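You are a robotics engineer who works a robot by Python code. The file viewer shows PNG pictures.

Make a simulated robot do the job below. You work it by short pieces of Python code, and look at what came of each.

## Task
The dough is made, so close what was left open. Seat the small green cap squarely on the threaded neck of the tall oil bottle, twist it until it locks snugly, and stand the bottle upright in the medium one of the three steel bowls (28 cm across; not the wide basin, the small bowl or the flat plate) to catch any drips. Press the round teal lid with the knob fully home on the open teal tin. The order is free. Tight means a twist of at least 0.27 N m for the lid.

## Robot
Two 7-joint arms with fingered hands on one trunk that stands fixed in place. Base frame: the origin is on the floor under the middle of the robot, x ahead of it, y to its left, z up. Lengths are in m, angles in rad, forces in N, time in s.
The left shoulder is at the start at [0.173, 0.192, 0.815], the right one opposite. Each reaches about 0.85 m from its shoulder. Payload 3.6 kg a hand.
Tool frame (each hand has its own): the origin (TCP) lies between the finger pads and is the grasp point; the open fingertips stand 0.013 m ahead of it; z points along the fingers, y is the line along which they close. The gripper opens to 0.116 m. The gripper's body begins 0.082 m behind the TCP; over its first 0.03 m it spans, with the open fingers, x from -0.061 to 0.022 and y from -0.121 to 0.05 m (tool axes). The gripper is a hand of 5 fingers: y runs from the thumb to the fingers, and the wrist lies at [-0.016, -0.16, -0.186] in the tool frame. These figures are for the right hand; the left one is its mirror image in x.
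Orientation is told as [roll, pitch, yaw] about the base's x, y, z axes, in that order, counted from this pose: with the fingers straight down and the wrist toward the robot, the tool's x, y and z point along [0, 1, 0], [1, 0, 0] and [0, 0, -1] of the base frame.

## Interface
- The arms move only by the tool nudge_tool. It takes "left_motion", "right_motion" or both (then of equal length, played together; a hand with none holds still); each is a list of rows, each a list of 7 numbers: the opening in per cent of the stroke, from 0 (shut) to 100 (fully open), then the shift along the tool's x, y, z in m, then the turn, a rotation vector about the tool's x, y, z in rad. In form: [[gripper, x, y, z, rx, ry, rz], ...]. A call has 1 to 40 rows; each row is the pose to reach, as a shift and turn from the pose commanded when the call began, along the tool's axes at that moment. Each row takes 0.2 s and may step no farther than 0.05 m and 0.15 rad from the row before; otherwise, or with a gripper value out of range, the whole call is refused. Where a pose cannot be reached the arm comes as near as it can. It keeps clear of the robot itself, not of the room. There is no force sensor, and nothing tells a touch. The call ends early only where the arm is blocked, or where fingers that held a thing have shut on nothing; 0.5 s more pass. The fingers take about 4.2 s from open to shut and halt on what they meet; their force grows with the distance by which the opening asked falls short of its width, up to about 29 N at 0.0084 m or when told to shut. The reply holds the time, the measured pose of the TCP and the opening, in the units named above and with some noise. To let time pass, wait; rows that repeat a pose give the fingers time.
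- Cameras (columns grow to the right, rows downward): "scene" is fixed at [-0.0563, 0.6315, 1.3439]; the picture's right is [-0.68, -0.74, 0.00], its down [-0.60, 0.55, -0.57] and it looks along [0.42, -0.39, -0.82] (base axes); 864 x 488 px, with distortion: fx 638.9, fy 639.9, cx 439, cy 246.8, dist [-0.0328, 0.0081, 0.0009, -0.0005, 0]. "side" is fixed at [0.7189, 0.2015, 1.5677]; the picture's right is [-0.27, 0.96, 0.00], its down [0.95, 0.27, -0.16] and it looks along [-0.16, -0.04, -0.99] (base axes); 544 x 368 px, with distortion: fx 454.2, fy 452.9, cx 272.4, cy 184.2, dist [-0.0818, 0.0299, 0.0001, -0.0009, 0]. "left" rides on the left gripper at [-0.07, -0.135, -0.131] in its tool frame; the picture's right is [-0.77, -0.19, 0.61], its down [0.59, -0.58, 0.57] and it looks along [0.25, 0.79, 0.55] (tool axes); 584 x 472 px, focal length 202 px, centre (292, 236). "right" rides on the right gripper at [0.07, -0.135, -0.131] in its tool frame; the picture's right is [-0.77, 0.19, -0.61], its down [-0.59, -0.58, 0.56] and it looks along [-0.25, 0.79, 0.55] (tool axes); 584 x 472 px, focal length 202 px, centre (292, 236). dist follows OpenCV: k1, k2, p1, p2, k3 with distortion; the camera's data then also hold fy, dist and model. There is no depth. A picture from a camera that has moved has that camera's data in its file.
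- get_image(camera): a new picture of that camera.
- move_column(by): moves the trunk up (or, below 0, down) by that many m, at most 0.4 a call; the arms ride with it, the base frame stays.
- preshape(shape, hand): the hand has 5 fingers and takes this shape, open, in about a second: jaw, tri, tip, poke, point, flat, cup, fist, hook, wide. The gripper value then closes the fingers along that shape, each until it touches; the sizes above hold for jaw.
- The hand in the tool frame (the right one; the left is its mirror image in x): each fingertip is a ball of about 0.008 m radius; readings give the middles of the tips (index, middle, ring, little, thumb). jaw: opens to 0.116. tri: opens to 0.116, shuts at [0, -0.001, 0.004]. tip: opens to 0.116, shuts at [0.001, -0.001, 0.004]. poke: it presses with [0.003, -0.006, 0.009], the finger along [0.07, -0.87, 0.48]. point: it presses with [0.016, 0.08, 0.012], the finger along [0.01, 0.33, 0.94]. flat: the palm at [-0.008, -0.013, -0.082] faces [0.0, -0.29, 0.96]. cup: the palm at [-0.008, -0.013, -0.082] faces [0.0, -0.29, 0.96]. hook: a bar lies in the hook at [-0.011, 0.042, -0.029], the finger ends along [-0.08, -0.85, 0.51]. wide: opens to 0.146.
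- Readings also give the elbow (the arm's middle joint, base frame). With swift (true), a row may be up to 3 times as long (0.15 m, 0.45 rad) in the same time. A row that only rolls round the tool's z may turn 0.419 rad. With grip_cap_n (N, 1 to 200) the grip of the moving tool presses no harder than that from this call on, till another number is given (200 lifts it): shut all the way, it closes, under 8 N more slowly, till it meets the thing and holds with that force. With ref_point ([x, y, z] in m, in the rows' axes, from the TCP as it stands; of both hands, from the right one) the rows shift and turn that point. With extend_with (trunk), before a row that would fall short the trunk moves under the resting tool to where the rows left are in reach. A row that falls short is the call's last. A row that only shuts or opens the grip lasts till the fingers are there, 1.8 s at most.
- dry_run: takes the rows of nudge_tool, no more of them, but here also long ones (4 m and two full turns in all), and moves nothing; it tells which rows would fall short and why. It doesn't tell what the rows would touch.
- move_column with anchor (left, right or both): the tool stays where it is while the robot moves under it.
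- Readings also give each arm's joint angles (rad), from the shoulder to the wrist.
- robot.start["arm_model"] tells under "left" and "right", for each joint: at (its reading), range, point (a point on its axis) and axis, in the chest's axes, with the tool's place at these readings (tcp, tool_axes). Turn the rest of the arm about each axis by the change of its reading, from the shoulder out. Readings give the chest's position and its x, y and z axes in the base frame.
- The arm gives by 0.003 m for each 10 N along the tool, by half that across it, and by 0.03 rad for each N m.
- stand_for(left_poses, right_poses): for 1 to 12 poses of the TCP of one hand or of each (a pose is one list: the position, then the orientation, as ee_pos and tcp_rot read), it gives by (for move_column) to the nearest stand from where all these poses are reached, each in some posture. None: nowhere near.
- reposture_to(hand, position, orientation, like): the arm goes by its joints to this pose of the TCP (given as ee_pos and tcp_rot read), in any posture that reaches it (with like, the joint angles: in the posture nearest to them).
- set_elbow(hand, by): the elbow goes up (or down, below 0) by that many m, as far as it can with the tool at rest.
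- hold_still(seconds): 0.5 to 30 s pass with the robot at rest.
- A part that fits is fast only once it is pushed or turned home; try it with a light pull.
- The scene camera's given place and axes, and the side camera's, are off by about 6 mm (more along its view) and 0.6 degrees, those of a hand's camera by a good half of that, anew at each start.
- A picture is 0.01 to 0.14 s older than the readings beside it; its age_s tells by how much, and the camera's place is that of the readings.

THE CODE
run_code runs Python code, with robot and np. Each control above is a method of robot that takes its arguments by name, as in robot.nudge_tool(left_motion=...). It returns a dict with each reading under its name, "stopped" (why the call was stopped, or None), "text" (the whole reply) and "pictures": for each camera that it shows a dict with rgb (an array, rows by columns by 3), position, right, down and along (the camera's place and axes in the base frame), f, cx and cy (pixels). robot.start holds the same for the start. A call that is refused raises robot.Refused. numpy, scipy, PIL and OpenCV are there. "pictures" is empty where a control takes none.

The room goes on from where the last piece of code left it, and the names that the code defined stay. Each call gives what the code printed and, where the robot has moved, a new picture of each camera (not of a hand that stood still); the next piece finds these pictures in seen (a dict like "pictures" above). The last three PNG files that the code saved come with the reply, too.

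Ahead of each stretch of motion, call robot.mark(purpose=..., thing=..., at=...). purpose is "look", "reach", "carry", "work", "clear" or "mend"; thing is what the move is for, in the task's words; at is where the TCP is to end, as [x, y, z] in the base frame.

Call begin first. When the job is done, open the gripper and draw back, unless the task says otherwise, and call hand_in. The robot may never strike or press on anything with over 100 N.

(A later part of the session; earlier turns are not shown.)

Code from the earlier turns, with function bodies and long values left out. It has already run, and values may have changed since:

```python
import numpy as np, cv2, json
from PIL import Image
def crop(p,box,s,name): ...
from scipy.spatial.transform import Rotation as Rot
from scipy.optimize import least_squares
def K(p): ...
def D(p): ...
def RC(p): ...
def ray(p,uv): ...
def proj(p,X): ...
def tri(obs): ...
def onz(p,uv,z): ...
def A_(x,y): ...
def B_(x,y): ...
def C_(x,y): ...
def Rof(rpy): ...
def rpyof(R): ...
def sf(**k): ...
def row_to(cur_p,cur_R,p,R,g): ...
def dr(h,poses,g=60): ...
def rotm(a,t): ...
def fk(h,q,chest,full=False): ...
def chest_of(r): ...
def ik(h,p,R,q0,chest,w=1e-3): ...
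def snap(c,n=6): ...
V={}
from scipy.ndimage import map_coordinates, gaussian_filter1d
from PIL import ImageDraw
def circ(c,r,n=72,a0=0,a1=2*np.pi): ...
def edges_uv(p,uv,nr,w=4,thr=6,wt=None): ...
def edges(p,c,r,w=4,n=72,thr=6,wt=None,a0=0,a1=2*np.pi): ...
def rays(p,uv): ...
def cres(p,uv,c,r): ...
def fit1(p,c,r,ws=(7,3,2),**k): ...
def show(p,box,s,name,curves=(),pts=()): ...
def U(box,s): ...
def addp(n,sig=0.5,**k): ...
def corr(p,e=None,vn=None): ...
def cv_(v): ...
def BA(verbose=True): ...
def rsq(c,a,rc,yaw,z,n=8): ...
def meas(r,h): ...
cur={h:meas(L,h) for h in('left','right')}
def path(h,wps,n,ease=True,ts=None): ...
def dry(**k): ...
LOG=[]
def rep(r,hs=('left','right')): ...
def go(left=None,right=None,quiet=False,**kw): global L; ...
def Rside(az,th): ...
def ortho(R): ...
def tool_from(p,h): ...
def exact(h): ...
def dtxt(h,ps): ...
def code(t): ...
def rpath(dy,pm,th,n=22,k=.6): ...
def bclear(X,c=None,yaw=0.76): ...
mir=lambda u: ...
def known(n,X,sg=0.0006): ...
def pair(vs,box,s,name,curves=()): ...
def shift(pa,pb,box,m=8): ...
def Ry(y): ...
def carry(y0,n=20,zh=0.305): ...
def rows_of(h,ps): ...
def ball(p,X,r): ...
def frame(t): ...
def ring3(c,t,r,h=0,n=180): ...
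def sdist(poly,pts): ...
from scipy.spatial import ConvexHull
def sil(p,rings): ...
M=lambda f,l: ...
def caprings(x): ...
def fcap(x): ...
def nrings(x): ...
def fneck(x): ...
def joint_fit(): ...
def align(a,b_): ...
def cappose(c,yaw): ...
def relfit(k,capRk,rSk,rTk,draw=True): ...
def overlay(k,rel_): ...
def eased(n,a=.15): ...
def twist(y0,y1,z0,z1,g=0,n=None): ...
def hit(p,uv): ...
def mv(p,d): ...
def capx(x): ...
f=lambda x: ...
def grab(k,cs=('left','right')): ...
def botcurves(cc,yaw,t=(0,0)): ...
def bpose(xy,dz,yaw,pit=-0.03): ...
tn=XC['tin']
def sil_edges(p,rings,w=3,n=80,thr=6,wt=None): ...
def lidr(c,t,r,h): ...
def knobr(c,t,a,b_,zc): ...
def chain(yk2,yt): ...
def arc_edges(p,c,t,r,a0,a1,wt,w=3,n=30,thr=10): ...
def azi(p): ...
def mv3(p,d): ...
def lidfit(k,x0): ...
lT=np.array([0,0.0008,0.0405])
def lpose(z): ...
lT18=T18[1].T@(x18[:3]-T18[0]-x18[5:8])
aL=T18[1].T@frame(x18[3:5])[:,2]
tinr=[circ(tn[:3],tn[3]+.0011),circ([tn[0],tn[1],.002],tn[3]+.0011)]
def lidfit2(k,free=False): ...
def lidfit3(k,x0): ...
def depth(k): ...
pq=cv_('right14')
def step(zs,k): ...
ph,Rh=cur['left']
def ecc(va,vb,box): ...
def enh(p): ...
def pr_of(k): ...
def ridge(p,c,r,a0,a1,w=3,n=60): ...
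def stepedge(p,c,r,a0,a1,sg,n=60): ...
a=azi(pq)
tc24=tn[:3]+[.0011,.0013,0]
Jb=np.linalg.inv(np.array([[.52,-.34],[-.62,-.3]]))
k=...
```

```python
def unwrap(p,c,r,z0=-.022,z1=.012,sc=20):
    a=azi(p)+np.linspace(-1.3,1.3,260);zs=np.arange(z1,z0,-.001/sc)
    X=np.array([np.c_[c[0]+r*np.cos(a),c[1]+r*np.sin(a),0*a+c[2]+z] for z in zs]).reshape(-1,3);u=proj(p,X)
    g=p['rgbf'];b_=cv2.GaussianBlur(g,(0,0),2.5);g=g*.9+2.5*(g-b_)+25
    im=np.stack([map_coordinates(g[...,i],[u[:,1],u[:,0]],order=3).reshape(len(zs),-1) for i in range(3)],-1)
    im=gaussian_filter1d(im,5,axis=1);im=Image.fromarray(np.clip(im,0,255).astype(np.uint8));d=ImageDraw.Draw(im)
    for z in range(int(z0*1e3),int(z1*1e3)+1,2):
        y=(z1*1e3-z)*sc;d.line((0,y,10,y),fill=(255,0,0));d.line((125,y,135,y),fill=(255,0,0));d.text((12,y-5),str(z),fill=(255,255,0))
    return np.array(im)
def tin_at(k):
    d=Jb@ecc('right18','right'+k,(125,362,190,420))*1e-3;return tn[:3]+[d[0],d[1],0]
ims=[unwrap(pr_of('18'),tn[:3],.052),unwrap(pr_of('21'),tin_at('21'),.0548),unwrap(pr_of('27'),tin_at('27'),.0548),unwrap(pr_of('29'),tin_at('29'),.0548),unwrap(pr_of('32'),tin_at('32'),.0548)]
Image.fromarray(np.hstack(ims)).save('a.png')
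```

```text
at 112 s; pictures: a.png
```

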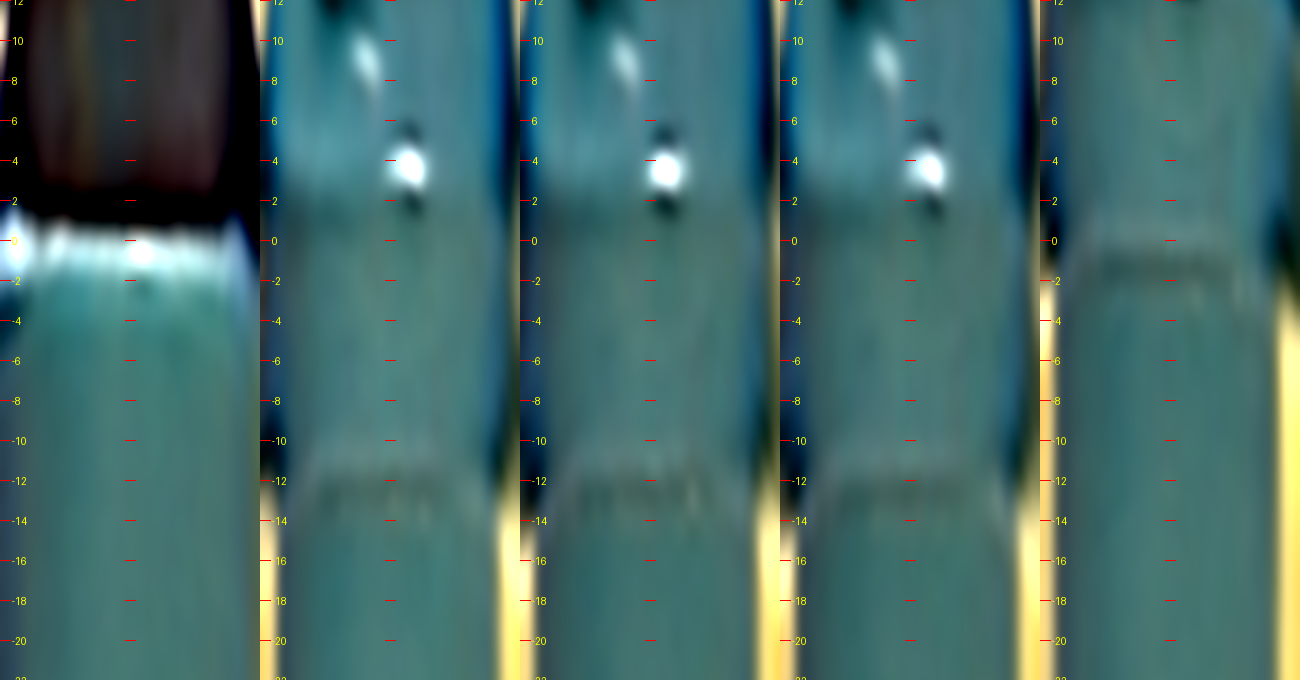

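```python
for c,r_ in LOG[-16:]: print(r_['time'],r_['chest position'],r_['chest axes'][2])
p0,Rl0=cur['left'];dR=Rof([-0.0235,0.007,-1.3085])@Rof([-0.0325,0.013,-1.3085]).T
TC=p0+Rl0@lT+[0,0,0.001];Rl=dR@Rl0
robot.mark(purpose='mend',thing='round teal lid with the knob',at=[float(x) for x in lpose(-0.0135)[0]])
ps=[(p0+[0,0,.004],Rl0,0),(p0+[0,0,.012],Rl0,0)]+[(*lpose(z),0) for z in(0.024,0.034,0.038,0.034,0.026,0.02,0.018)]
go(left=ps);grab('33')
xl,rel=lidfit3('33',tn[:3]+[0.003,0.001,0.018])
```

```text
93.0 [0.1675, -0.0006, 0.8088] [0.5579, -0.0008, 0.8299]
97.5 [0.1677, -0.0007, 0.8083] [0.5587, -0.0008, 0.8294]
98.9 [0.1671, -0.0016, 0.8099] [0.5573, -0.0009, 0.8303]
100.5 [0.1671, -0.0016, 0.8099] [0.5574, -0.0009, 0.8303]
102.1 [0.1666, -0.0007, 0.8103] [0.5556, -0.0011, 0.8314]
103.3 [0.1675, -0.0012, 0.8093] [0.5578, -0.0016, 0.83]
104.4 [0.1673, -0.0009, 0.8097] [0.5573, -0.0009, 0.8303]
105.6 [0.1673, -0.0009, 0.8097] [0.5573, -0.0008, 0.8303]
107.4 [0.1674, -0.0009, 0.8097] [0.5574, -0.0008, 0.8302]
107.9 [0.1671, -0.001, 0.8098] [0.557, -0.0009, 0.8305]
108.4 [0.1662, -0.0011, 0.8106] [0.5569, -0.001, 0.8306]
108.9 [0.1659, -0.0012, 0.8107] [0.5564, -0.0009, 0.8309]
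109.3 [0.1654, -0.0017, 0.8091] [0.5559, -0.0009, 0.8312]
110.3 [0.1671, -0.0011, 0.8096] [0.5575, -0.0012, 0.8302]
111.2 [0.167, -0.001, 0.8098] [0.5572, -0.001, 0.8304]
112.5 [0.167, -0.0009, 0.8098] [0.5572, -0.0008, 0.8304]
["left joints allow a turn about the tool's z of: [4.014, -0.524]"]
t 114.5 stopped None
  left [0.3173 0.0698 0.1915] [-0.026, 0.007, -1.306] err mm [-0.1  0.1  0.3] mrad [-6.4 -0.1  2.4] gap 0.0096
    tips [[-0.0093, 0.0121, 0.0051], [0.0099, 0.0094, 0.0043], [0.0264, -0.0246, -0.0656], [0.0381, -0.0271, -0.0714], [0.0003, -0.016, 0.0031]]
    q [0.78, 1.018, -1.515, 1.751, -1.354, -0.161, 1.829] elbow [0.2838, 0.4182, 0.5957]
 cam left err mm [-0.93  0.45  0.93] mrad [-6.1  1.4  3.1]
 cam right err mm [-0.76  0.44 -1.44] mrad [ 0.5 -0.5 -4.6]
lid-tin mm [ 0.38  1.76 16.54] tilt [-0.0066 -0.0114] rest [-0.0011  0.0012  0.0012  0.055   0.0188  0.0027  0.0012] med 0.19999658140030588
at 115 s; pictures: scene, left, side, a.png, b.png
```

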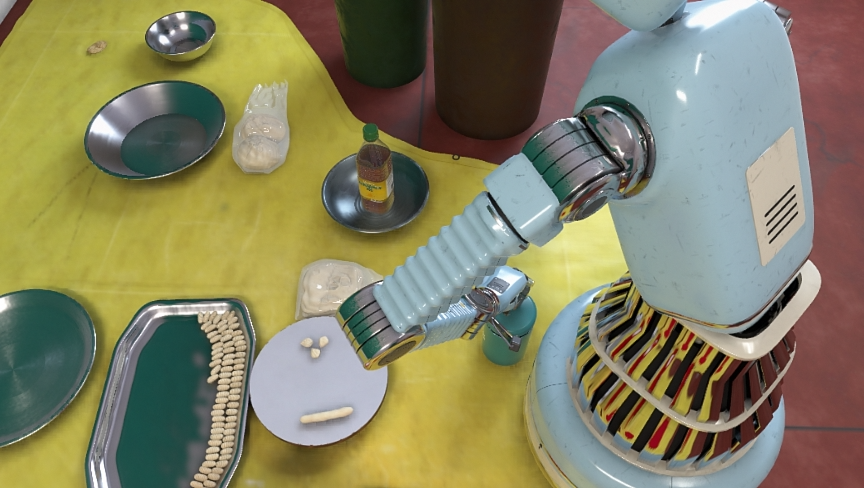

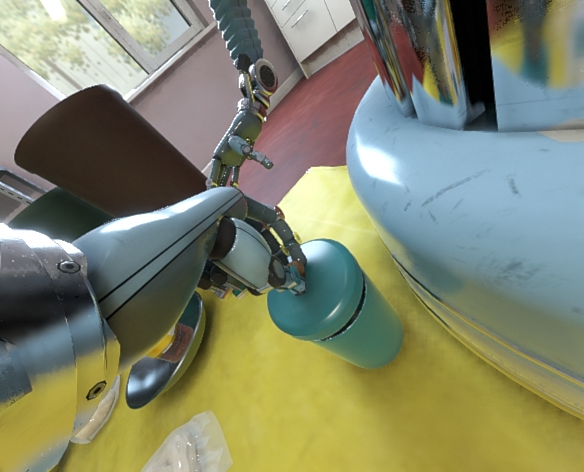

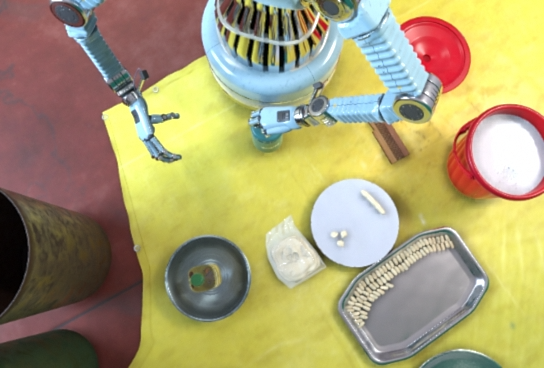

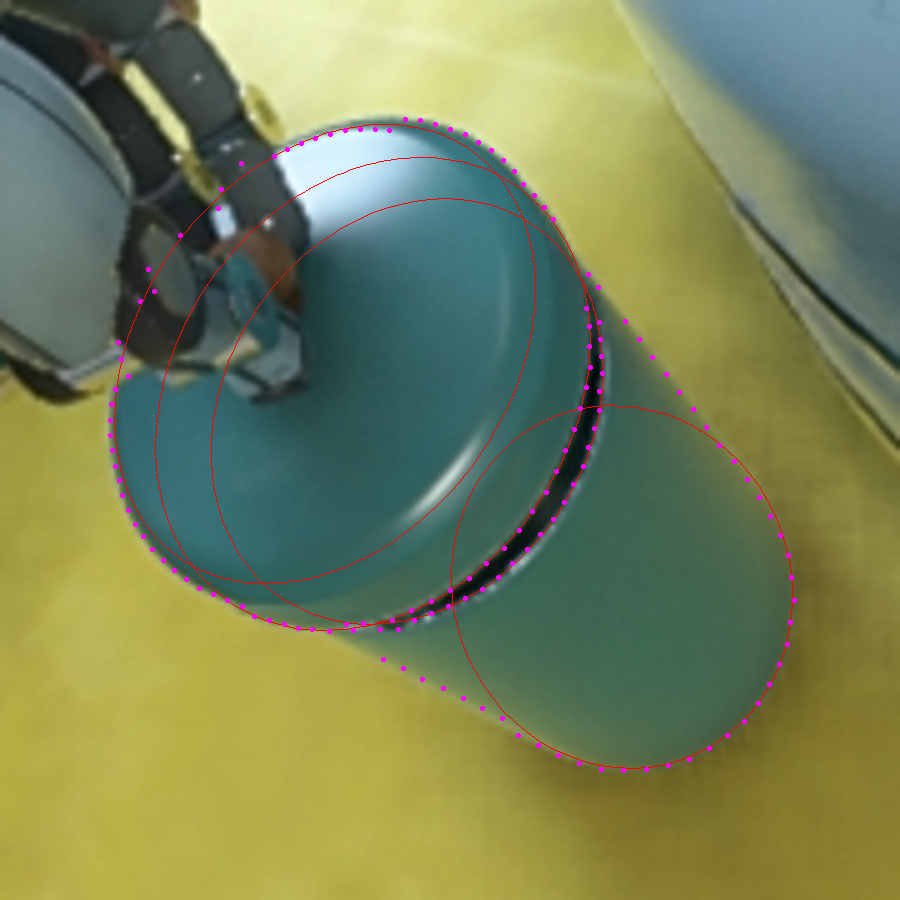

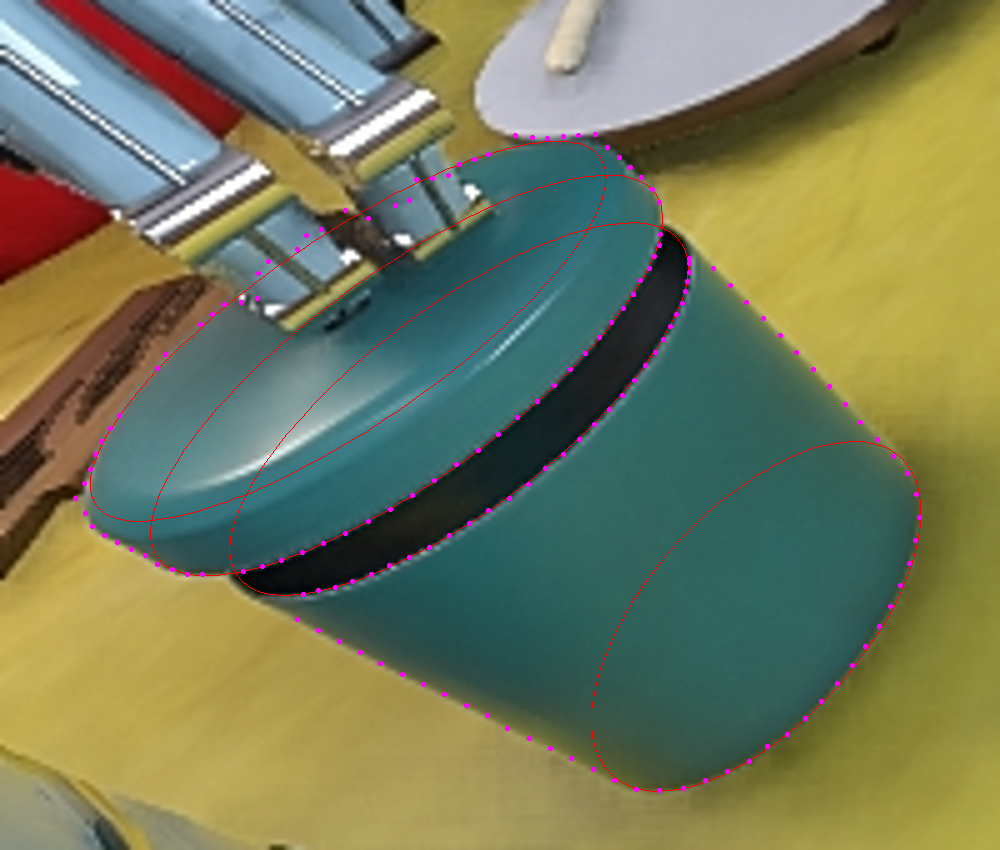

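```python
p0,Rl0=cur['left'];TC=p0+Rl0@lT-rel*[.7,.7,1]-[0,0,0.0005]
robot.mark(purpose='work',thing='round teal lid with the knob',at=[float(x) for x in lpose(-0.0135)[0]])
def step(zs,k,ref='29'):
    r=go(left=[(*lpose(z),0) for z in zs],quiet=True)
    for c in('left','right'): V[c+k]=snap(c,1)
    e=tool_from(V['left'+k],'left');m=meas(r,'left')
    print('cmd',zs[-1],'give',np.round(((e[0]+m[0])/2-cur['left'][0])*1e3,1),'mrad',np.round(Rot.from_matrix(e[1]@cur['left'][1].T).as_rotvec()*1e3,1),'chest',r['chest axes'][2],
      'lidL',ecc('right'+ref,'right'+k,(34,355,62,390)),'lidR',ecc('right'+ref,'right'+k,(118,292,148,312)),'base',ecc('right'+ref,'right'+k,(125,362,190,420)));return r
r=step([0.014,0.009,0.004,0.0,-0.004,-0.008,-0.011,-0.014,-0.017,-0.02,-0.0225,-0.024,-0.024,-0.024],'34')
if not r['stopped']: r=step([-0.022,-0.019,-0.0165,-0.0145],'35')
```

```text
["left joints allow a turn about the tool's z of: [0.698, -0.524]"]
cmd -0.024 give [ 0.2 -1.4 10.6] mrad [-4.   8.  -0.7] chest [0.5553, -0.001, 0.8316] lidL [ 2.35 -0.86] lidR [ 1.57 -0.82] base [ 1.51 -0.6 ]
["left joints allow a turn about the tool's z of: [0.698, 0.0]"]
cmd -0.0145 give [ 0.6 -1.6  1.2] mrad [-6.   4.1  2.4] chest [0.5569, -0.0014, 0.8306] lidL [ 1.79 -0.59] lidR [ 1.07 -0.7 ] base [ 1.14 -0.4 ]
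at 118 s; pictures: scene, left, side
```

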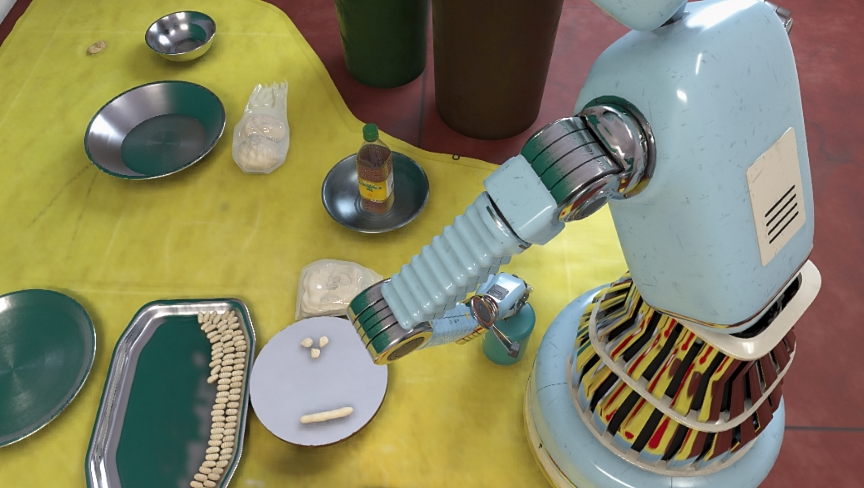

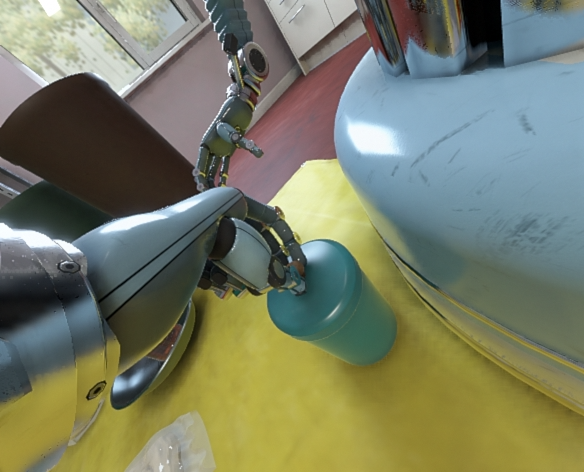

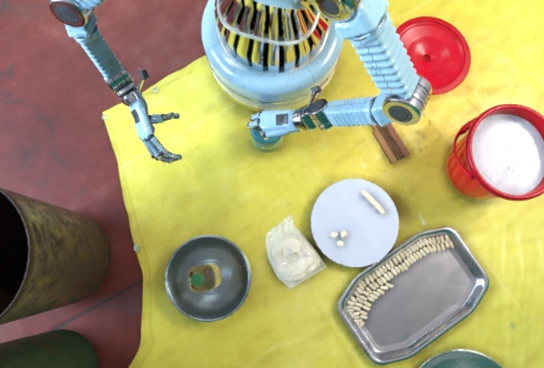

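```python
for i,z in enumerate((-0.0133,-0.0123,-0.0113,-0.0103,-0.009)):
    r=step([z],str(36+i),'35');print('    Lbase',ecc('left35','left'+str(36+i),(355,320,408,375)),'Llid',ecc('left35','left'+str(36+i),(262,300,300,343)),'bg',ecc('right35','right'+str(36+i),(140,235,200,280)),r['time'])
```

```text
["left joints allow a turn about the tool's z of: [0.698, 0.0]"]
cmd -0.0133 give [ 0.7 -1.6  0.1] mrad [-6.1  2.7  2.3] chest [0.557, -0.0011, 0.8305] lidL [-0.09  0.08] lidR [0.11 0.15] base [0.02 0.09]
    Lbase [0.18 0.05] Llid [ 0.13 -0.  ] bg [0.04 0.02] 118.9
["left joints allow a turn about the tool's z of: [0.698, 0.0]"]
cmd -0.0123 give [-1.1 -1.1  0.8] mrad [-6.1  1.6  1.9] chest [0.5571, -0.0008, 0.8305] lidL [-0.77  0.31] lidR [-0.52  0.23] base [-0.39  0.14]
    Lbase [0.25 0.03] Llid [ 0.14 -0.05] bg [ 0.05 -0.02] 119.3
["left joints allow a turn about the tool's z of: [0.698, 0.0]"]
cmd -0.0113 give [ 0.6 -0.8 -0.1] mrad [-5.7  1.8  2.9] chest [0.5569, -0.0008, 0.8306] lidL [-1.46 -0.61] lidR [-0.84 -0.64] base [-0.44  0.1 ]
    Lbase [0.91 0.21] Llid [ 0.19 -0.07] bg [ 0.   -0.04] 119.9
["left joints allow a turn about the tool's z of: [0.698, 0.0]"]
cmd -0.0103 give [-0.1 -1.1  0.3] mrad [-5.8  1.8  1.3] chest [0.5569, -0.0008, 0.8306] lidL [-1.8 -1.2] lidR [-1.26 -1.41] base [-0.33 -0.02]
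    Lbase [1.42 0.54] Llid [ 0.01 -0.04] bg [ 0.05 -0.09] 120.3
["left joints allow a turn about the tool's z of: [0.698, 0.0]"]
cmd -0.009 give [-1.2 -1.3  0.4] mrad [-6.4  0.7  1.4] chest [0.5569, -0.0009, 0.8306] lidL [-2.93 -1.22] lidR [-1.89 -1.77] base [-0.35  0.02]
    Lbase [1.67 1.2 ] Llid [ 0.02 -0.01] bg [ 0.04 -0.05] 120.8
at 121 s; pictures: scene, left, side
```

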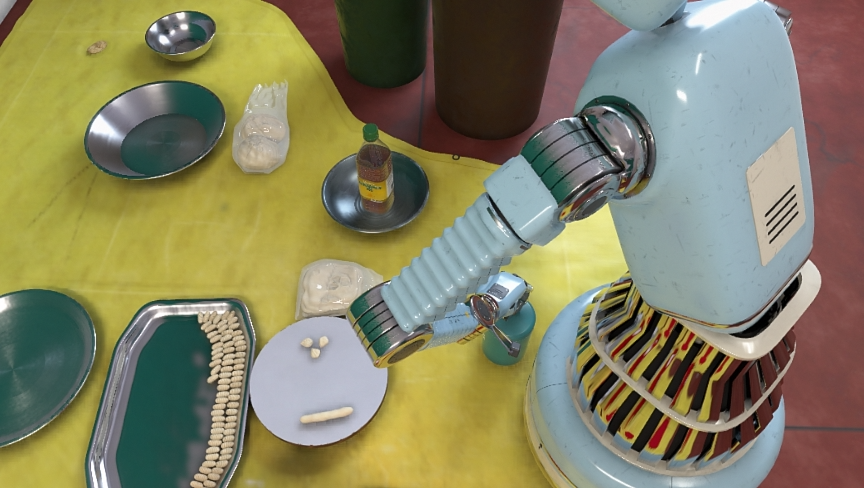

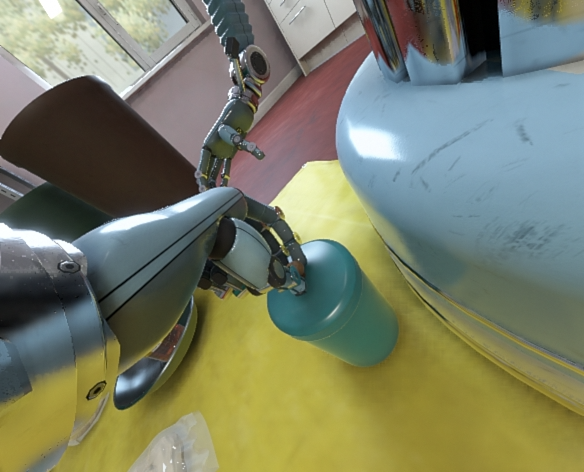

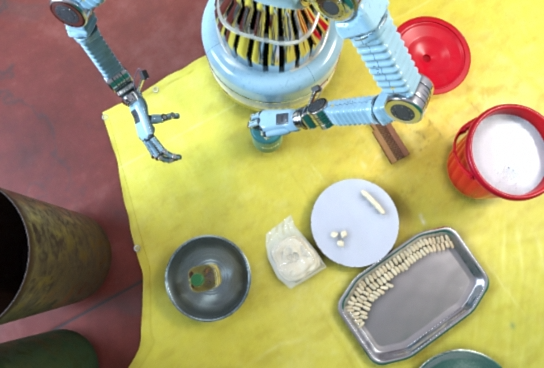

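```python
def lat(k,z,r,c):
    """sideways position (mm) of the two outline edges at height z, seen by the right camera"""
    p=pr_of(k);g=p['rgbf'];img=g[...,0];o=p['position'];d=c[:2]-o[:2];D_=np.linalg.norm(d);a0=np.arctan2(d[1],d[0]);out=[]
    for sg in(1,-1):
        al=np.arcsin(r/D_);Ld=D_*np.cos(al);ds=np.arange(-.004,.00401,.0001);pr_=0
        for zz in z:
            a=a0+sg*(al+ds/Ld);X=np.c_[o[0]+Ld*np.cos(a),o[1]+Ld*np.sin(a),0*a+zz];u=proj(p,X);pr_=pr_+map_coordinates(img,[u[:,1],u[:,0]],order=1)
        gd=gaussian_filter1d(pr_,6,order=1,mode='nearest');out.append(ds[gd.argmax()]*1e3)
    return round((out[1]-out[0])/2+(c[0]-tn[0])*1e3,2),round((out[0]+out[1])/2,2)
for k,zl in(('18',.0218),('19',.005),('20',-.009),('21',-.0127),('22',-.0127),('23',-.0075),('24',.0186),('25',-.01),('26',-.012),('27',-.0127),('29',-.0127),('30',-.0127),('31',-.0097),('32',-.0013),('33',.0165),('34',-.0127),('35',-.0127),('37',-.0127),('39',-.0105),('40',-.0094)):
    c=tin_at(k);b0=lat(k,np.linspace(.008,.04,20),.0525,c);b1=lat(k,np.linspace(.07,.10,20),.0525,c);l_=lat(k,tn[2]+zl+np.linspace(.003,.012,15),.0548,c)
    top=b1[0]+(b1[0]-b0[0])*(.13-.085)/(.085-.024)
    print(k,'tin low',b0,'tin high',b1,'lid',l_,'lean mrad',round((b1[0]-b0[0])/.061,1),'lid-top',round(l_[0]-top,2),'lid-high',round(l_[0]-b1[0],2))
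```

```text
18 tin low (np.float64(-0.45), np.float64(-0.55)) tin high (np.float64(-0.15), np.float64(-0.05)) lid (np.float64(-1.55), np.float64(-0.35)) lean mrad 4.9 lid-top -1.62 lid-high -1.4
19 tin low (np.float64(-0.46), np.float64(-0.55)) tin high (np.float64(-0.16), np.float64(-0.05)) lid (np.float64(-0.01), np.float64(-0.3)) lean mrad 4.9 lid-top -0.07 lid-high 0.15
20 tin low (np.float64(-0.82), np.float64(-0.5)) tin high (np.float64(-0.62), np.float64(-0.0)) lid (np.float64(-0.12), np.float64(-0.3)) lean mrad 3.3 lid-top 0.35 lid-high 0.5
21 tin low (np.float64(-0.2), np.float64(-0.55)) tin high (np.float64(0.15), np.float64(-0.0)) lid (np.float64(0.4), np.float64(-0.25)) lean mrad 5.7 lid-top -0.01 lid-high 0.25
22 tin low (np.float64(-0.3), np.float64(-0.5)) tin high (np.float64(-0.05), np.float64(-0.05)) lid (np.float64(0.45), np.float64(-0.25)) lean mrad 4.1 lid-top 0.32 lid-high 0.5
23 tin low (np.float64(0.27), np.float64(-0.55)) tin high (np.float64(0.67), np.float64(-0.05)) lid (np.float64(0.77), np.float64(-0.15)) lean mrad 6.6 lid-top -0.2 lid-high 0.1
24 tin low (np.float64(0.74), np.float64(-0.55)) tin high (np.float64(0.99), np.float64(-0.0)) lid (np.float64(-0.26), np.float64(-0.65)) lean mrad 4.1 lid-top -1.43 lid-high -1.25
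25 tin low (np.float64(0.97), np.float64(-0.6)) tin high (np.float64(1.27), np.float64(-0.0)) lid (np.float64(1.32), np.float64(-0.05)) lean mrad 4.9 lid-top -0.17 lid-high 0.05
26 tin low (np.float64(0.99), np.float64(-0.55)) tin high (np.float64(1.44), np.float64(-0.0)) lid (np.float64(2.14), np.float64(-0.2)) lean mrad 7.4 lid-top 0.37 lid-high 0.7
27 tin low (np.float64(1.36), np.float64(-0.6)) tin high (np.float64(1.66), np.float64(-0.0)) lid (np.float64(1.91), np.float64(-0.15)) lean mrad 4.9 lid-top 0.03 lid-high 0.25
29 tin low (np.float64(1.47), np.float64(-0.6)) tin high (np.float64(1.82), np.float64(-0.05)) lid (np.float64(2.07), np.float64(-0.2)) lean mrad 5.7 lid-top -0.01 lid-high 0.25
30 tin low (np.float64(2.33), np.float64(-0.45)) tin high (np.float64(2.68), np.float64(-0.0)) lid (np.float64(2.78), np.float64(-0.2)) lean mrad 5.7 lid-top -0.16 lid-high 0.1
31 tin low (np.float64(2.84), np.float64(-0.5)) tin high (np.float64(3.24), np.float64(-0.0)) lid (np.float64(3.09), np.float64(-0.15)) lean mrad 6.6 lid-top -0.45 lid-high -0.15
32 tin low (np.float64(2.2), np.float64(-0.5)) tin high (np.float64(2.55), np.float64(0.05)) lid (np.float64(3.35), np.float64(-0.05)) lean mrad 5.7 lid-top 0.54 lid-high 0.8
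33 tin low (np.float64(2.2), np.float64(-0.5)) tin high (np.float64(2.55), np.float64(0.05)) lid (np.float64(2.35), np.float64(-1.05)) lean mrad 5.7 lid-top -0.46 lid-high -0.2
34 tin low (np.float64(3.3), np.float64(-0.45)) tin high (np.float64(3.75), np.float64(-0.0)) lid (np.float64(3.95), np.float64(-0.2)) lean mrad 7.4 lid-top -0.13 lid-high 0.2
35 tin low (np.float64(2.77), np.float64(-0.5)) tin high (np.float64(3.17), np.float64(-0.0)) lid (np.float64(3.52), np.float64(-0.15)) lean mrad 6.6 lid-top 0.05 lid-high 0.35
37 tin low (np.float64(2.35), np.float64(-0.45)) tin high (np.float64(2.65), np.float64(0.05)) lid (np.float64(2.85), np.float64(-0.25)) lean mrad 4.9 lid-top -0.02 lid-high 0.2
39 tin low (np.float64(2.56), np.float64(-0.55)) tin high (np.float64(2.86), np.float64(0.05)) lid (np.float64(3.61), np.float64(-0.1)) lean mrad 4.9 lid-top 0.53 lid-high 0.75
40 tin low (np.float64(2.51), np.float64(-0.55)) tin high (np.float64(2.81), np.float64(0.05)) lid (np.float64(3.31), np.float64(-0.05)) lean mrad 4.9 lid-top 0.28 lid-high 0.5
at 121 s; pictures: none, as the robot has not moved
```

```python
def rim_pts(k):
    p=pr_of(k);c=tin_at(k);lc_=c+[0,0,-.0127]
    L_=[ring3(lc_,(0,0),.0546,0),ring3(lc_,(0,0),.0546,.015),ring3(lc_,(0,0),.053,.0175),ring3(lc_,(0,0),.049,.020)];tr=[circ(c,.0524,180),circ([c[0],c[1],.003],.052,180)]
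    out=[]
    for rings,other in((L_,tr),(tr,L_)):
        X=np.vstack(rings);u=proj(p,X);hv=ConvexHull(u).vertices;Xs=[]
        for a,b_ in zip(hv,np.roll(hv,-1)):
            n=max(1,int(np.linalg.norm(u[a]-u[b_])/1.5));Xs+=[X[a]+(X[b_]-X[a])*t for t in np.arange(n)/n]
        Xs=np.array(Xs);uu=proj(p,Xs);t=np.roll(uu,-1,0)-np.roll(uu,1,0);t/=np.linalg.norm(t,axis=1)[:,None];nr=np.c_[t[:,1],-t[:,0]];nr*=np.sign(((uu-uu.mean(0))*nr).sum(1))[:,None]
        ok=sdist(sil(p,other),uu)>2.5;out.append((Xs[ok],uu[ok],nr[ok]))
    return out,lc_
def epos(k,uu,nr):
    g=V['right'+k]['rgbf'];s_=np.arange(-6,6.01,.25);o=[]
    for u,n in zip(uu,nr):
        q=u+s_[:,None]*n;pr_=np.stack([map_coordinates(g[...,i],[q[:,1],q[:,0]],order=1) for i in range(3)],1)
        a,b_=pr_[:6].mean(0),pr_[-6:].mean(0)
        if not(b_[0]-b_[2]>40 and a[1]-a[0]>15 and b_[0]-a[0]>30): o.append(np.nan);continue
        gd=gaussian_filter1d(pr_[:,0],3,order=1);i=gd[3:-3].argmax()+3;o.append(s_[i]+.25*(gd[i-1]-gd[i+1])/(2*(gd[i-1]-2*gd[i]+gd[i+1])))
    return np.array(o)
(Ld,Tn),lc_=rim_pts('29');p=pr_of('29');e0=[epos('29',*x[1:]) for x in(Ld,Tn)]
for k in('20','21','22','25','26','27','28','30','34','35','36','37','38','39'):
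    d=[epos(k,*x[1:])-e for x,e in zip((Ld,Tn),e0)]
    def f(x):
        a=((proj(p,lc_+[x[2],x[1],x[3]]+(Ld[0]-lc_)@frame(x[4:6]).T)-Ld[1])*Ld[2]).sum(1)-d[0];b_=((proj(p,Tn[0]+[x[0],x[1],0])-Tn[1])*Tn[2]).sum(1)-d[1]
        r=np.r_[a,b_];return r[~np.isnan(r)]
    s=least_squares(f,np.zeros(6),x_scale=[.001]*4+[.02]*2,loss='soft_l1',f_scale=.2);sd=np.sqrt(np.diag(np.linalg.inv(s.jac.T@s.jac)))*.2*1e3
    print(k,'tin xy',np.round(s.x[:2]*1e3,2),'lid x-tin',round((s.x[2]-s.x[0])*1e3,2),'dz',round(s.x[3]*1e3,2),'+-',round(sd[3],2),'tilt',np.round(s.x[4:]*1e3,1),np.round(sd[4:],1),len(s.fun))
```

```text
20 tin xy [-2.36 -0.17] lid x-tin 0.34 dz 3.82 +- 0.14 tilt [-5.4 -0.3] [5.  2.2] 219
21 tin xy [-1.63 -0.28] lid x-tin -0.01 dz -0.35 +- 0.14 tilt [ 8.4 -3.4] [4.8 2.4] 223
22 tin xy [-1.79  0.6 ] lid x-tin 0.17 dz -0.62 +- 0.14 tilt [10.3  4.8] [4.9 2.4] 221
25 tin xy [-0.48 -0.01] lid x-tin -0.33 dz 2.88 +- 0.14 tilt [ 0.7 -5. ] [5.1 2.3] 223
26 tin xy [-0.38  0.05] lid x-tin 0.47 dz 1.19 +- 0.15 tilt [ 2.3 -4.9] [4.8 2.5] 224
27 tin xy [-0.1   0.27] lid x-tin -0.11 dz 0.26 +- 0.14 tilt [-2.8 -1.4] [5.  2.3] 224
28 tin xy [-0.01  0.09] lid x-tin -0.06 dz 0.1 +- 0.13 tilt [-1.3  0.4] [4.4 2.1] 224
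30 tin xy [0.85 1.24] lid x-tin -0.17 dz -0.34 +- 0.14 tilt [1.6 3.4] [4.8 2.4] 219
34 tin xy [ 1.87 -1.77] lid x-tin 0.16 dz 0.58 +- 0.16 tilt [-11.9  -8. ] [5.  2.6] 221
35 tin xy [ 1.39 -1.38] lid x-tin 0.09 dz 0.48 +- 0.16 tilt [-5.1 -9.5] [5.1 2.6] 221
36 tin xy [ 1.28 -1.52] lid x-tin 0.1 dz 0.36 +- 0.16 tilt [-3.1 -6.7] [5.2 2.6] 221
37 tin xy [ 0.83 -0.95] lid x-tin 0.04 dz 0.32 +- 0.15 tilt [ 2.4 -7.6] [4.9 2.4] 226
38 tin xy [ 0.91 -0.82] lid x-tin 0.31 dz 1.81 +- 0.14 tilt [ 3.6 -8.5] [4.9 2.3] 220
39 tin xy [ 1.04 -0.77] lid x-tin 0.53 dz 2.98 +- 0.15 tilt [  2.6 -15.1] [5.  2.3] 224
at 121 s; pictures: none, as the robot has not moved
```

```python
def lookpose(c,tl,yaw=-1.5):
    R=Rof([-0.02,-tl,yaw]);return np.array(c)-R@lT,R
for c,tl in(([0.38,0.03,0.24],0.65),([0.39,0.0,0.26],0.62),([0.39,-0.02,0.28],0.58)):
    p_,R_=lookpose(c,tl);ax=-R_[:,2];v=pq['position']-np.array(c);v/=np.linalg.norm(v)
    u=proj(pq,np.array(c)+circ([0,0,0],.055)@R_.T)
    ps=path('left',[(*lpose(0.015),0),(*lookpose([0.335,0.06,0.2],.22,-1.38),0),(p_,R_,0)],14)
    print(c,'below plane deg',np.degrees(np.arcsin(-ax@v)),u.min(0),u.max(0),dtxt('left',ps+ps[::-1][1:]+[(*lpose(-.024),0)])[:160])
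```

```text
[0.38, 0.03, 0.24] below plane deg 18.917873582344836 [ 43.4272 214.7325] [148.4642 282.1973] every row is in reach
[0.39, 0.0, 0.26] below plane deg 18.928955414890336 [ 46.5929 197.2621] [158.6924 268.228 ] every row is in reach
[0.39, -0.02, 0.28] below plane deg 19.533989371746994 [ 30.6652 180.3215] [158.2671 256.2342] every row is in reach
at 121 s; pictures: scene, side
```

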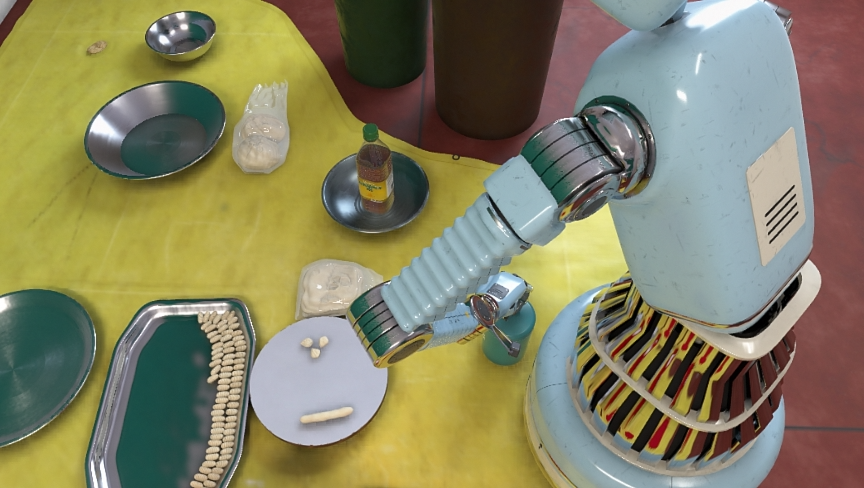

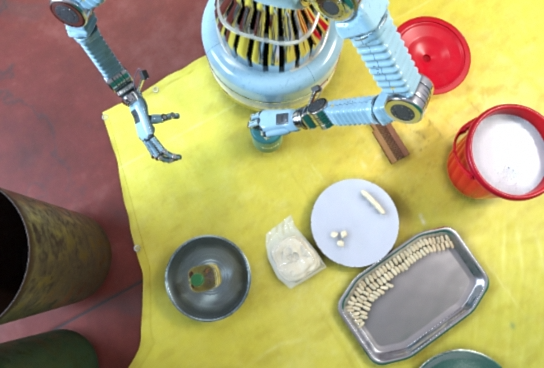

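```python
cl,tl=[0.39,0.0,0.26],0.64;p_,R_=lookpose(cl,tl)
ps0=[(*lpose(z),0) for z in(-0.005,0.003)]
sv=cur['left'];cur['left']=lpose(0.003)
ps=ps0+path('left',[(*lpose(0.02),0),(*lookpose([0.335,0.06,0.2],.22,-1.38),0),(p_,R_,0)],12);cur['left']=sv
t=dtxt('left',ps+ps[::-1][1:]);print(t)
if 'every row' in t:
    robot.mark(purpose='look',thing='round teal lid with the knob',at=[float(x) for x in p_])
    go(left=ps);LOOK=ps
    for c in('right','left'): V[c+'41']=snap(c,8 if c=='right' else 1)
    show(pr_of('41'),(30,175,175,285),8,'a.png');show(enh(pr_of('41')),(30,175,175,285),8,'b.png')
```

```text
every row is in reach
["left joints allow a turn about the tool's z of: [4.014, -1.745]"]
t 124.0 stopped None
  left [0.3886 0.0266 0.2922] [-0.016, -0.646, -1.504] err mm [-0.5  1.8  0.2] mrad [-5.8 -3.6 -1.6] gap 0.0095
    tips [[-0.0093, 0.0121, 0.0051], [0.0099, 0.0094, 0.0043], [0.0264, -0.0246, -0.0656], [0.0381, -0.0271, -0.0714], [0.0003, -0.016, 0.0031]]
    q [0.438, 0.674, -0.552, 1.381, -0.763, 1.061, 0.908] elbow [0.1936, 0.3578, 0.5324]
at 124 s; pictures: scene, left, side, a.png, b.png
```

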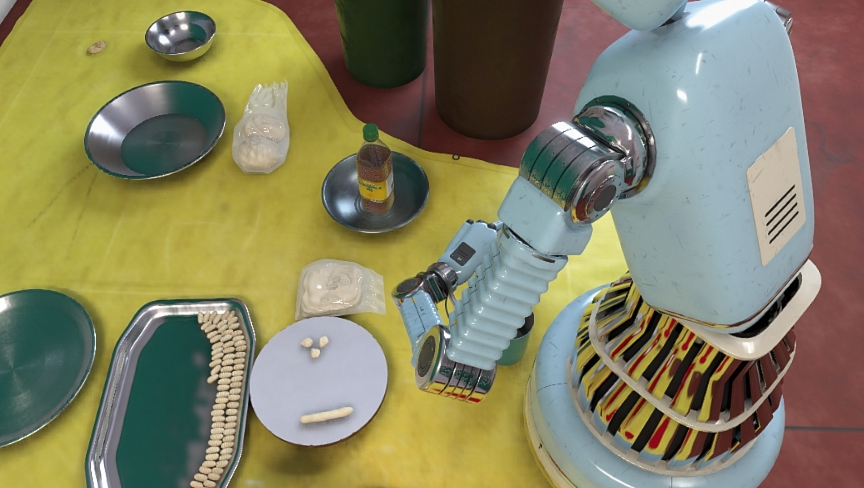

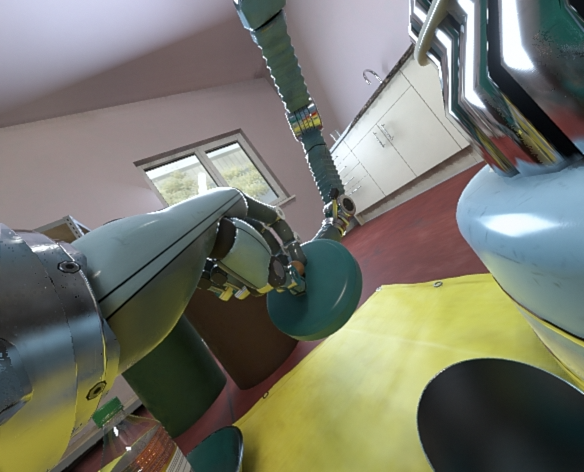

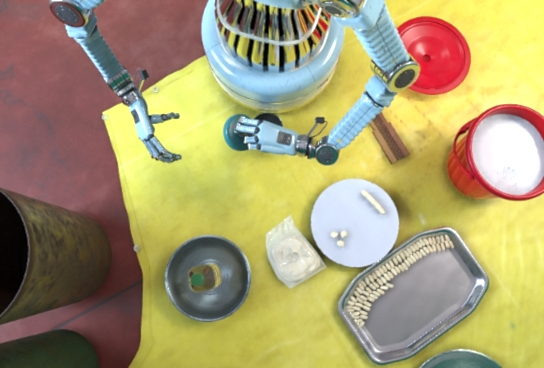

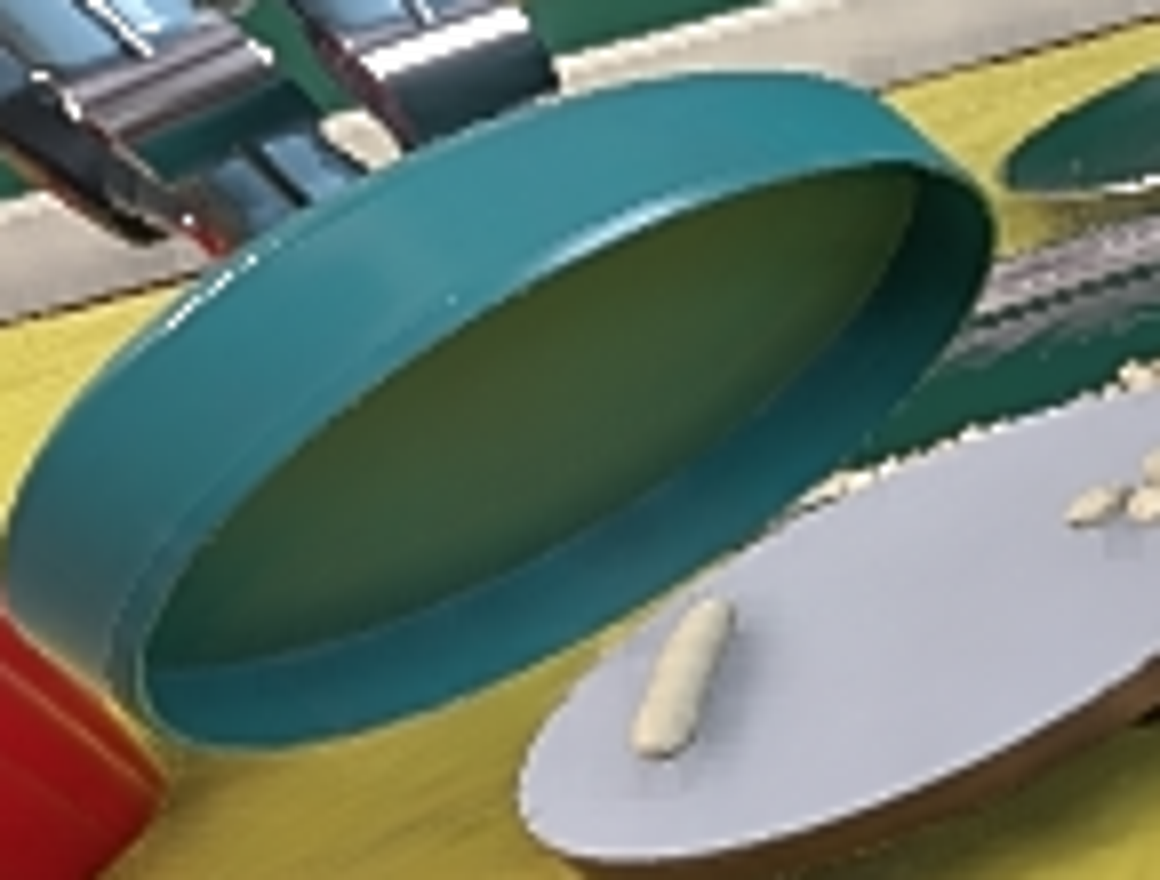

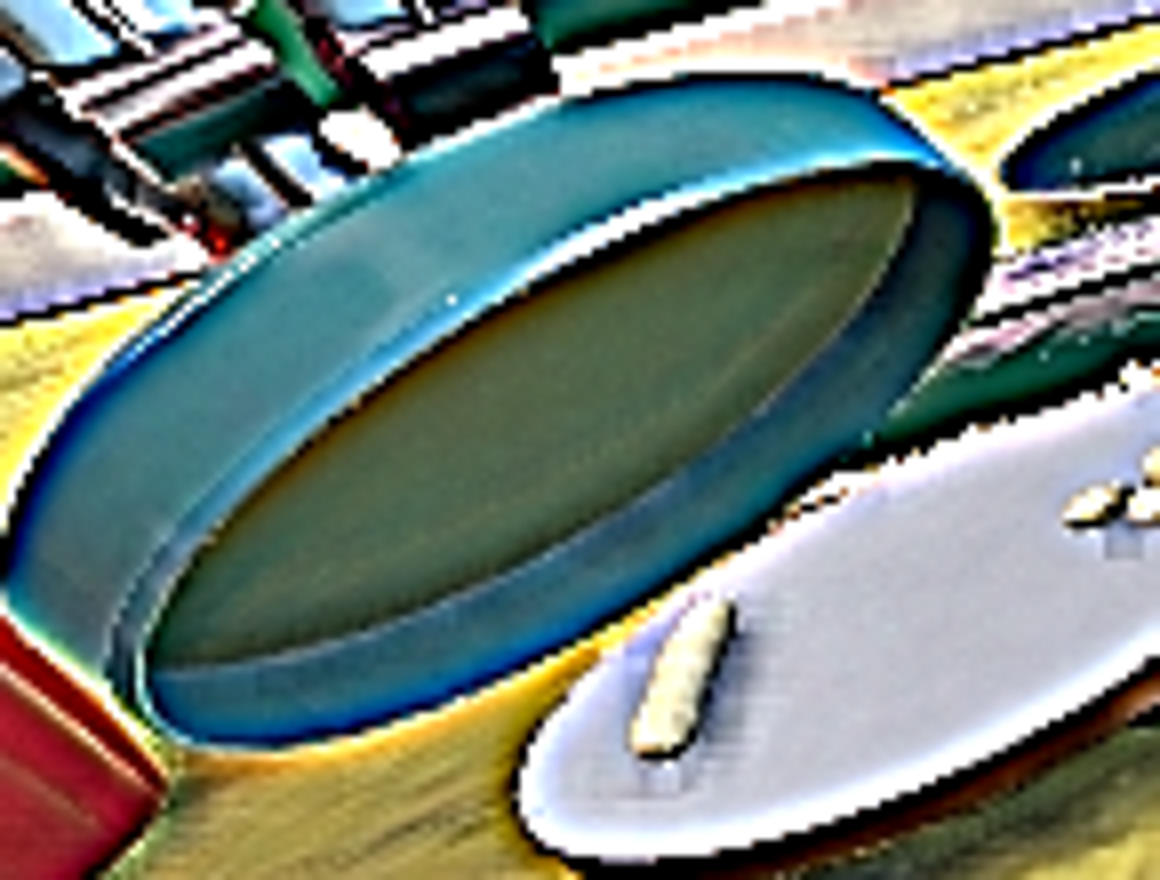

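```python
u8=U((30,175),8);p=pr_of('41')
oS=M(u8,[(110,680),(150,725),(200,745),(270,750),(400,722),(550,655),(650,600),(740,545),(930,365),(975,290),(995,225),(975,180),(920,125),(50,635)])
iN=M(u8,[(148,660),(175,590),(250,495),(350,405),(450,332),(550,272),(650,225),(750,187),(850,165),(910,165)])
cE=M(u8,[(170,670),(250,665),(350,640),(450,603),(550,553),(650,492),(750,415),(830,335),(885,260),(913,195)])
oT=M(u8,[(8,570),(30,480),(100,385),(200,295),(300,215),(450,135),(600,88),(750,70),(850,82)])
T=tool_from(V['left41'],'left');c0_=T[0]+T[1]@lT18;ax=T[1]@aL;t0_=Rot.from_matrix(align(np.array([0,0,1.]),ax)).as_rotvec()[:2]
def rings(x): return [ring3(x[:3],x[3:5],.0547,0),ring3(x[:3],x[3:5],.0547,x[7]),ring3(x[:3],x[3:5],x[5],0),ring3(x[:3],x[3:5],x[5],x[6])]
def f(x):
    a,b_,c,d=rings(x);return np.r_[sdist(sil(p,[a,b_]),np.vstack([oS,oT])),sdist(proj(p,c),iN),sdist(proj(p,d),cE),(x[5]-.0528)*1000]
s=least_squares(f,np.r_[c0_,t0_,.0528,.013,.015],x_scale=[.001]*3+[.02]*2+[.001]*3)
print(s.x,s.fun.std(),np.sqrt(np.diag(np.linalg.inv(s.jac.T@s.jac)))*.35,c0_,t0_)
show(p,(30,175,175,285),8,'a.png',rings(s.x))
```

```text
[ 0.3905  0.0071  0.2606 -0.6647 -0.0775  0.0536  0.0141  0.0166] 0.47080862603255513 [0.0001 0.0006 0.0002 0.0025 0.0022 0.0002 0.0003 0.0002] [0.3892 0.0006 0.2601] [-0.6384 -0.0471]
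at 124 s; pictures: a.png
```

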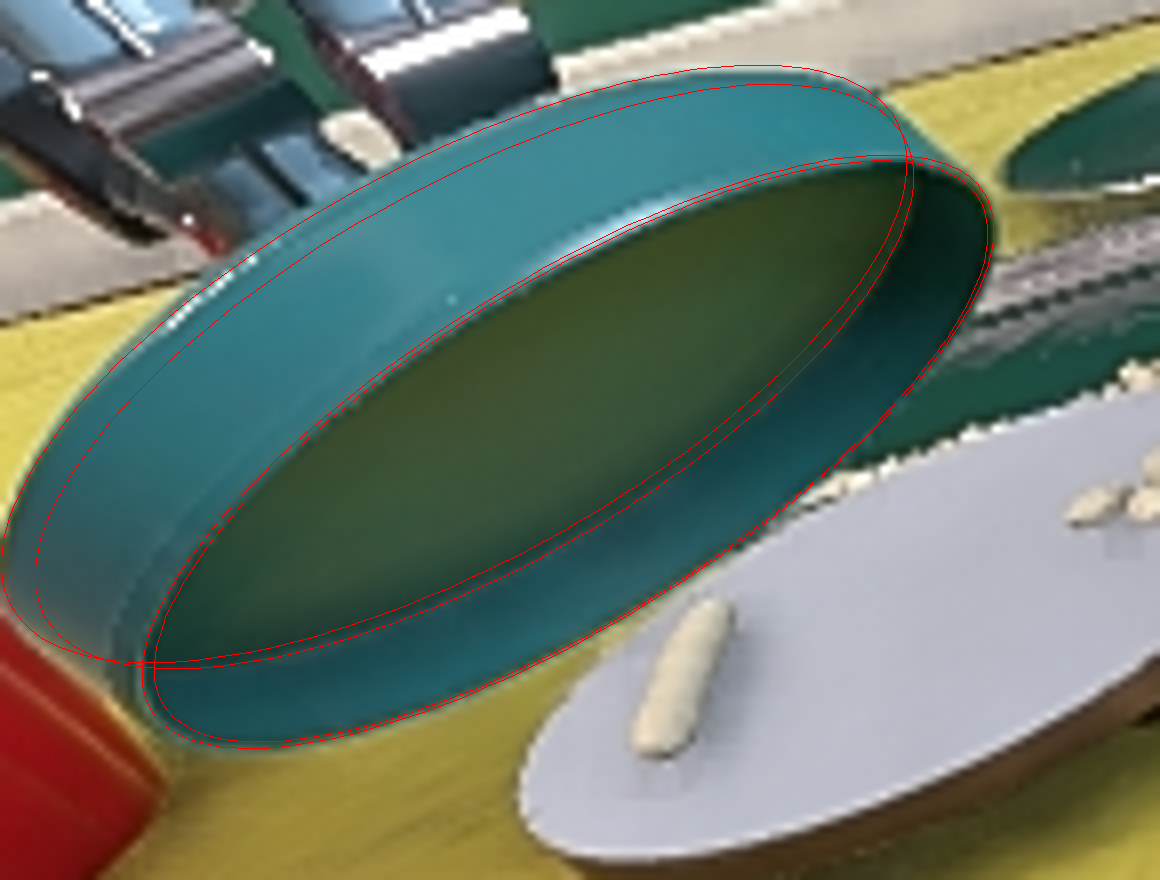

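```python
def prof(c,t,q): return [ring3(c,t,r,z,120) for r,z in((q[0],0),(.0547,q[1]),(.0547,q[2]),(.0535,q[3]),(.047,q[4]),(.025,q[4]+.004))]
q0=np.array([.0535,.0015,.0155,.017,.020,.0528,.014])
poses={'41':s.x[:5].copy(),'33':np.r_[xl[:3]-[0,0,.001],xl[3:5]],'24':np.r_[tn[:3]+[.0001,.0014,.0176],0,0]}
for k in('21','29','35'): poses[k]=np.r_[tin_at(k)+[0,0,-.0142],0,0]
ks=list(poses);ty={k:poses[k][1] for k in('21','29','35')}
chamf=M(u8,[(112,640),(130,585),(175,525),(250,455),(560,243),(640,205)])
q=q0.copy()
for it in range(2):
    E_={}
    for k in ks:
        p=pr_of(k);L_=prof(poses[k][:3],poses[k][3:],q);e=sil_edges(p,L_,2.5,140,7)
        if k in ty: e=e[sdist(sil(p,[r+tin_at(k)-tn[:3] for r in tinr]),e)>1.5]
        E_[k]=e
    def f(x):
        q=x[:7];r=[(q-q0)*np.array([300,100,100,100,100,600,10])]
        for i,k in enumerate(ks):
            y=x[7+5*i:12+5*i];p=pr_of(k);r.append(sdist(sil(p,prof(y[:3],y[3:],q)),E_[k]))
            if k in ty: r.append([(y[1]-ty[k])*5e3,y[3]*500,y[4]*500])
            if k=='41': r+=[sdist(proj(p,ring3(y[:3],y[3:],q[5],0)),iN)*2,sdist(proj(p,ring3(y[:3],y[3:],q[5],q[6])),cE)*2]
        return np.concatenate(r)
    s2=least_squares(f,np.r_[q,np.concatenate([poses[k] for k in ks])],x_scale=[.001]*7+([.001]*3+[.02]*2)*len(ks),loss='soft_l1',f_scale=.3,max_nfev=25)
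    q=s2.x[:7]
    for i,k in enumerate(ks): poses[k]=s2.x[7+5*i:12+5*i]
    print(q*1e3,np.median(abs(s2.fun)),poses['41'])
    for k in ty: print(k,'lip below rim',(tn[2]-.0003-poses[k][2])*1e3,'ceiling above rim',(poses[k][2]+q[6]-tn[2]+.0003)*1e3)
y=poses['41'];show(pr_of('41'),(25,175,170,285),7,'a.png',prof(y[:3],y[3:],q)[:3]+[ring3(y[:3],y[3:],q[5],q[6])],E_['41'])
y=poses['29'];show(pr_of('29'),(28,285,160,395),8,'b.png',prof(y[:3],y[3:],q)[:5:2],E_['29'])
```

```text
[52.1471  1.0552 15.5802 17.9411 20.     53.8028 15.427 ] 0.2040476775009402 [ 0.3897  0.0042  0.2606 -0.6704 -0.0725]
21 lip below rim 13.925645110089437 ceiling above rim 1.5013972150778094
29 lip below rim 14.033709283096051 ceiling above rim 1.3933330420712093
35 lip below rim 13.781542386529635 ceiling above rim 1.645499938637612
[51.4114  1.344  15.6734 17.8734 20.     53.7673 15.6622] 0.22386204481407718 [ 0.3895  0.0037  0.2606 -0.6723 -0.0722]
21 lip below rim 14.033432767375482 ceiling above rim 1.628796086140893
29 lip below rim 13.866786866998632 ceiling above rim 1.7954419865177424
35 lip below rim 13.678439872172405 ceiling above rim 1.9837889813439697
at 124 s; pictures: a.png, b.png
```

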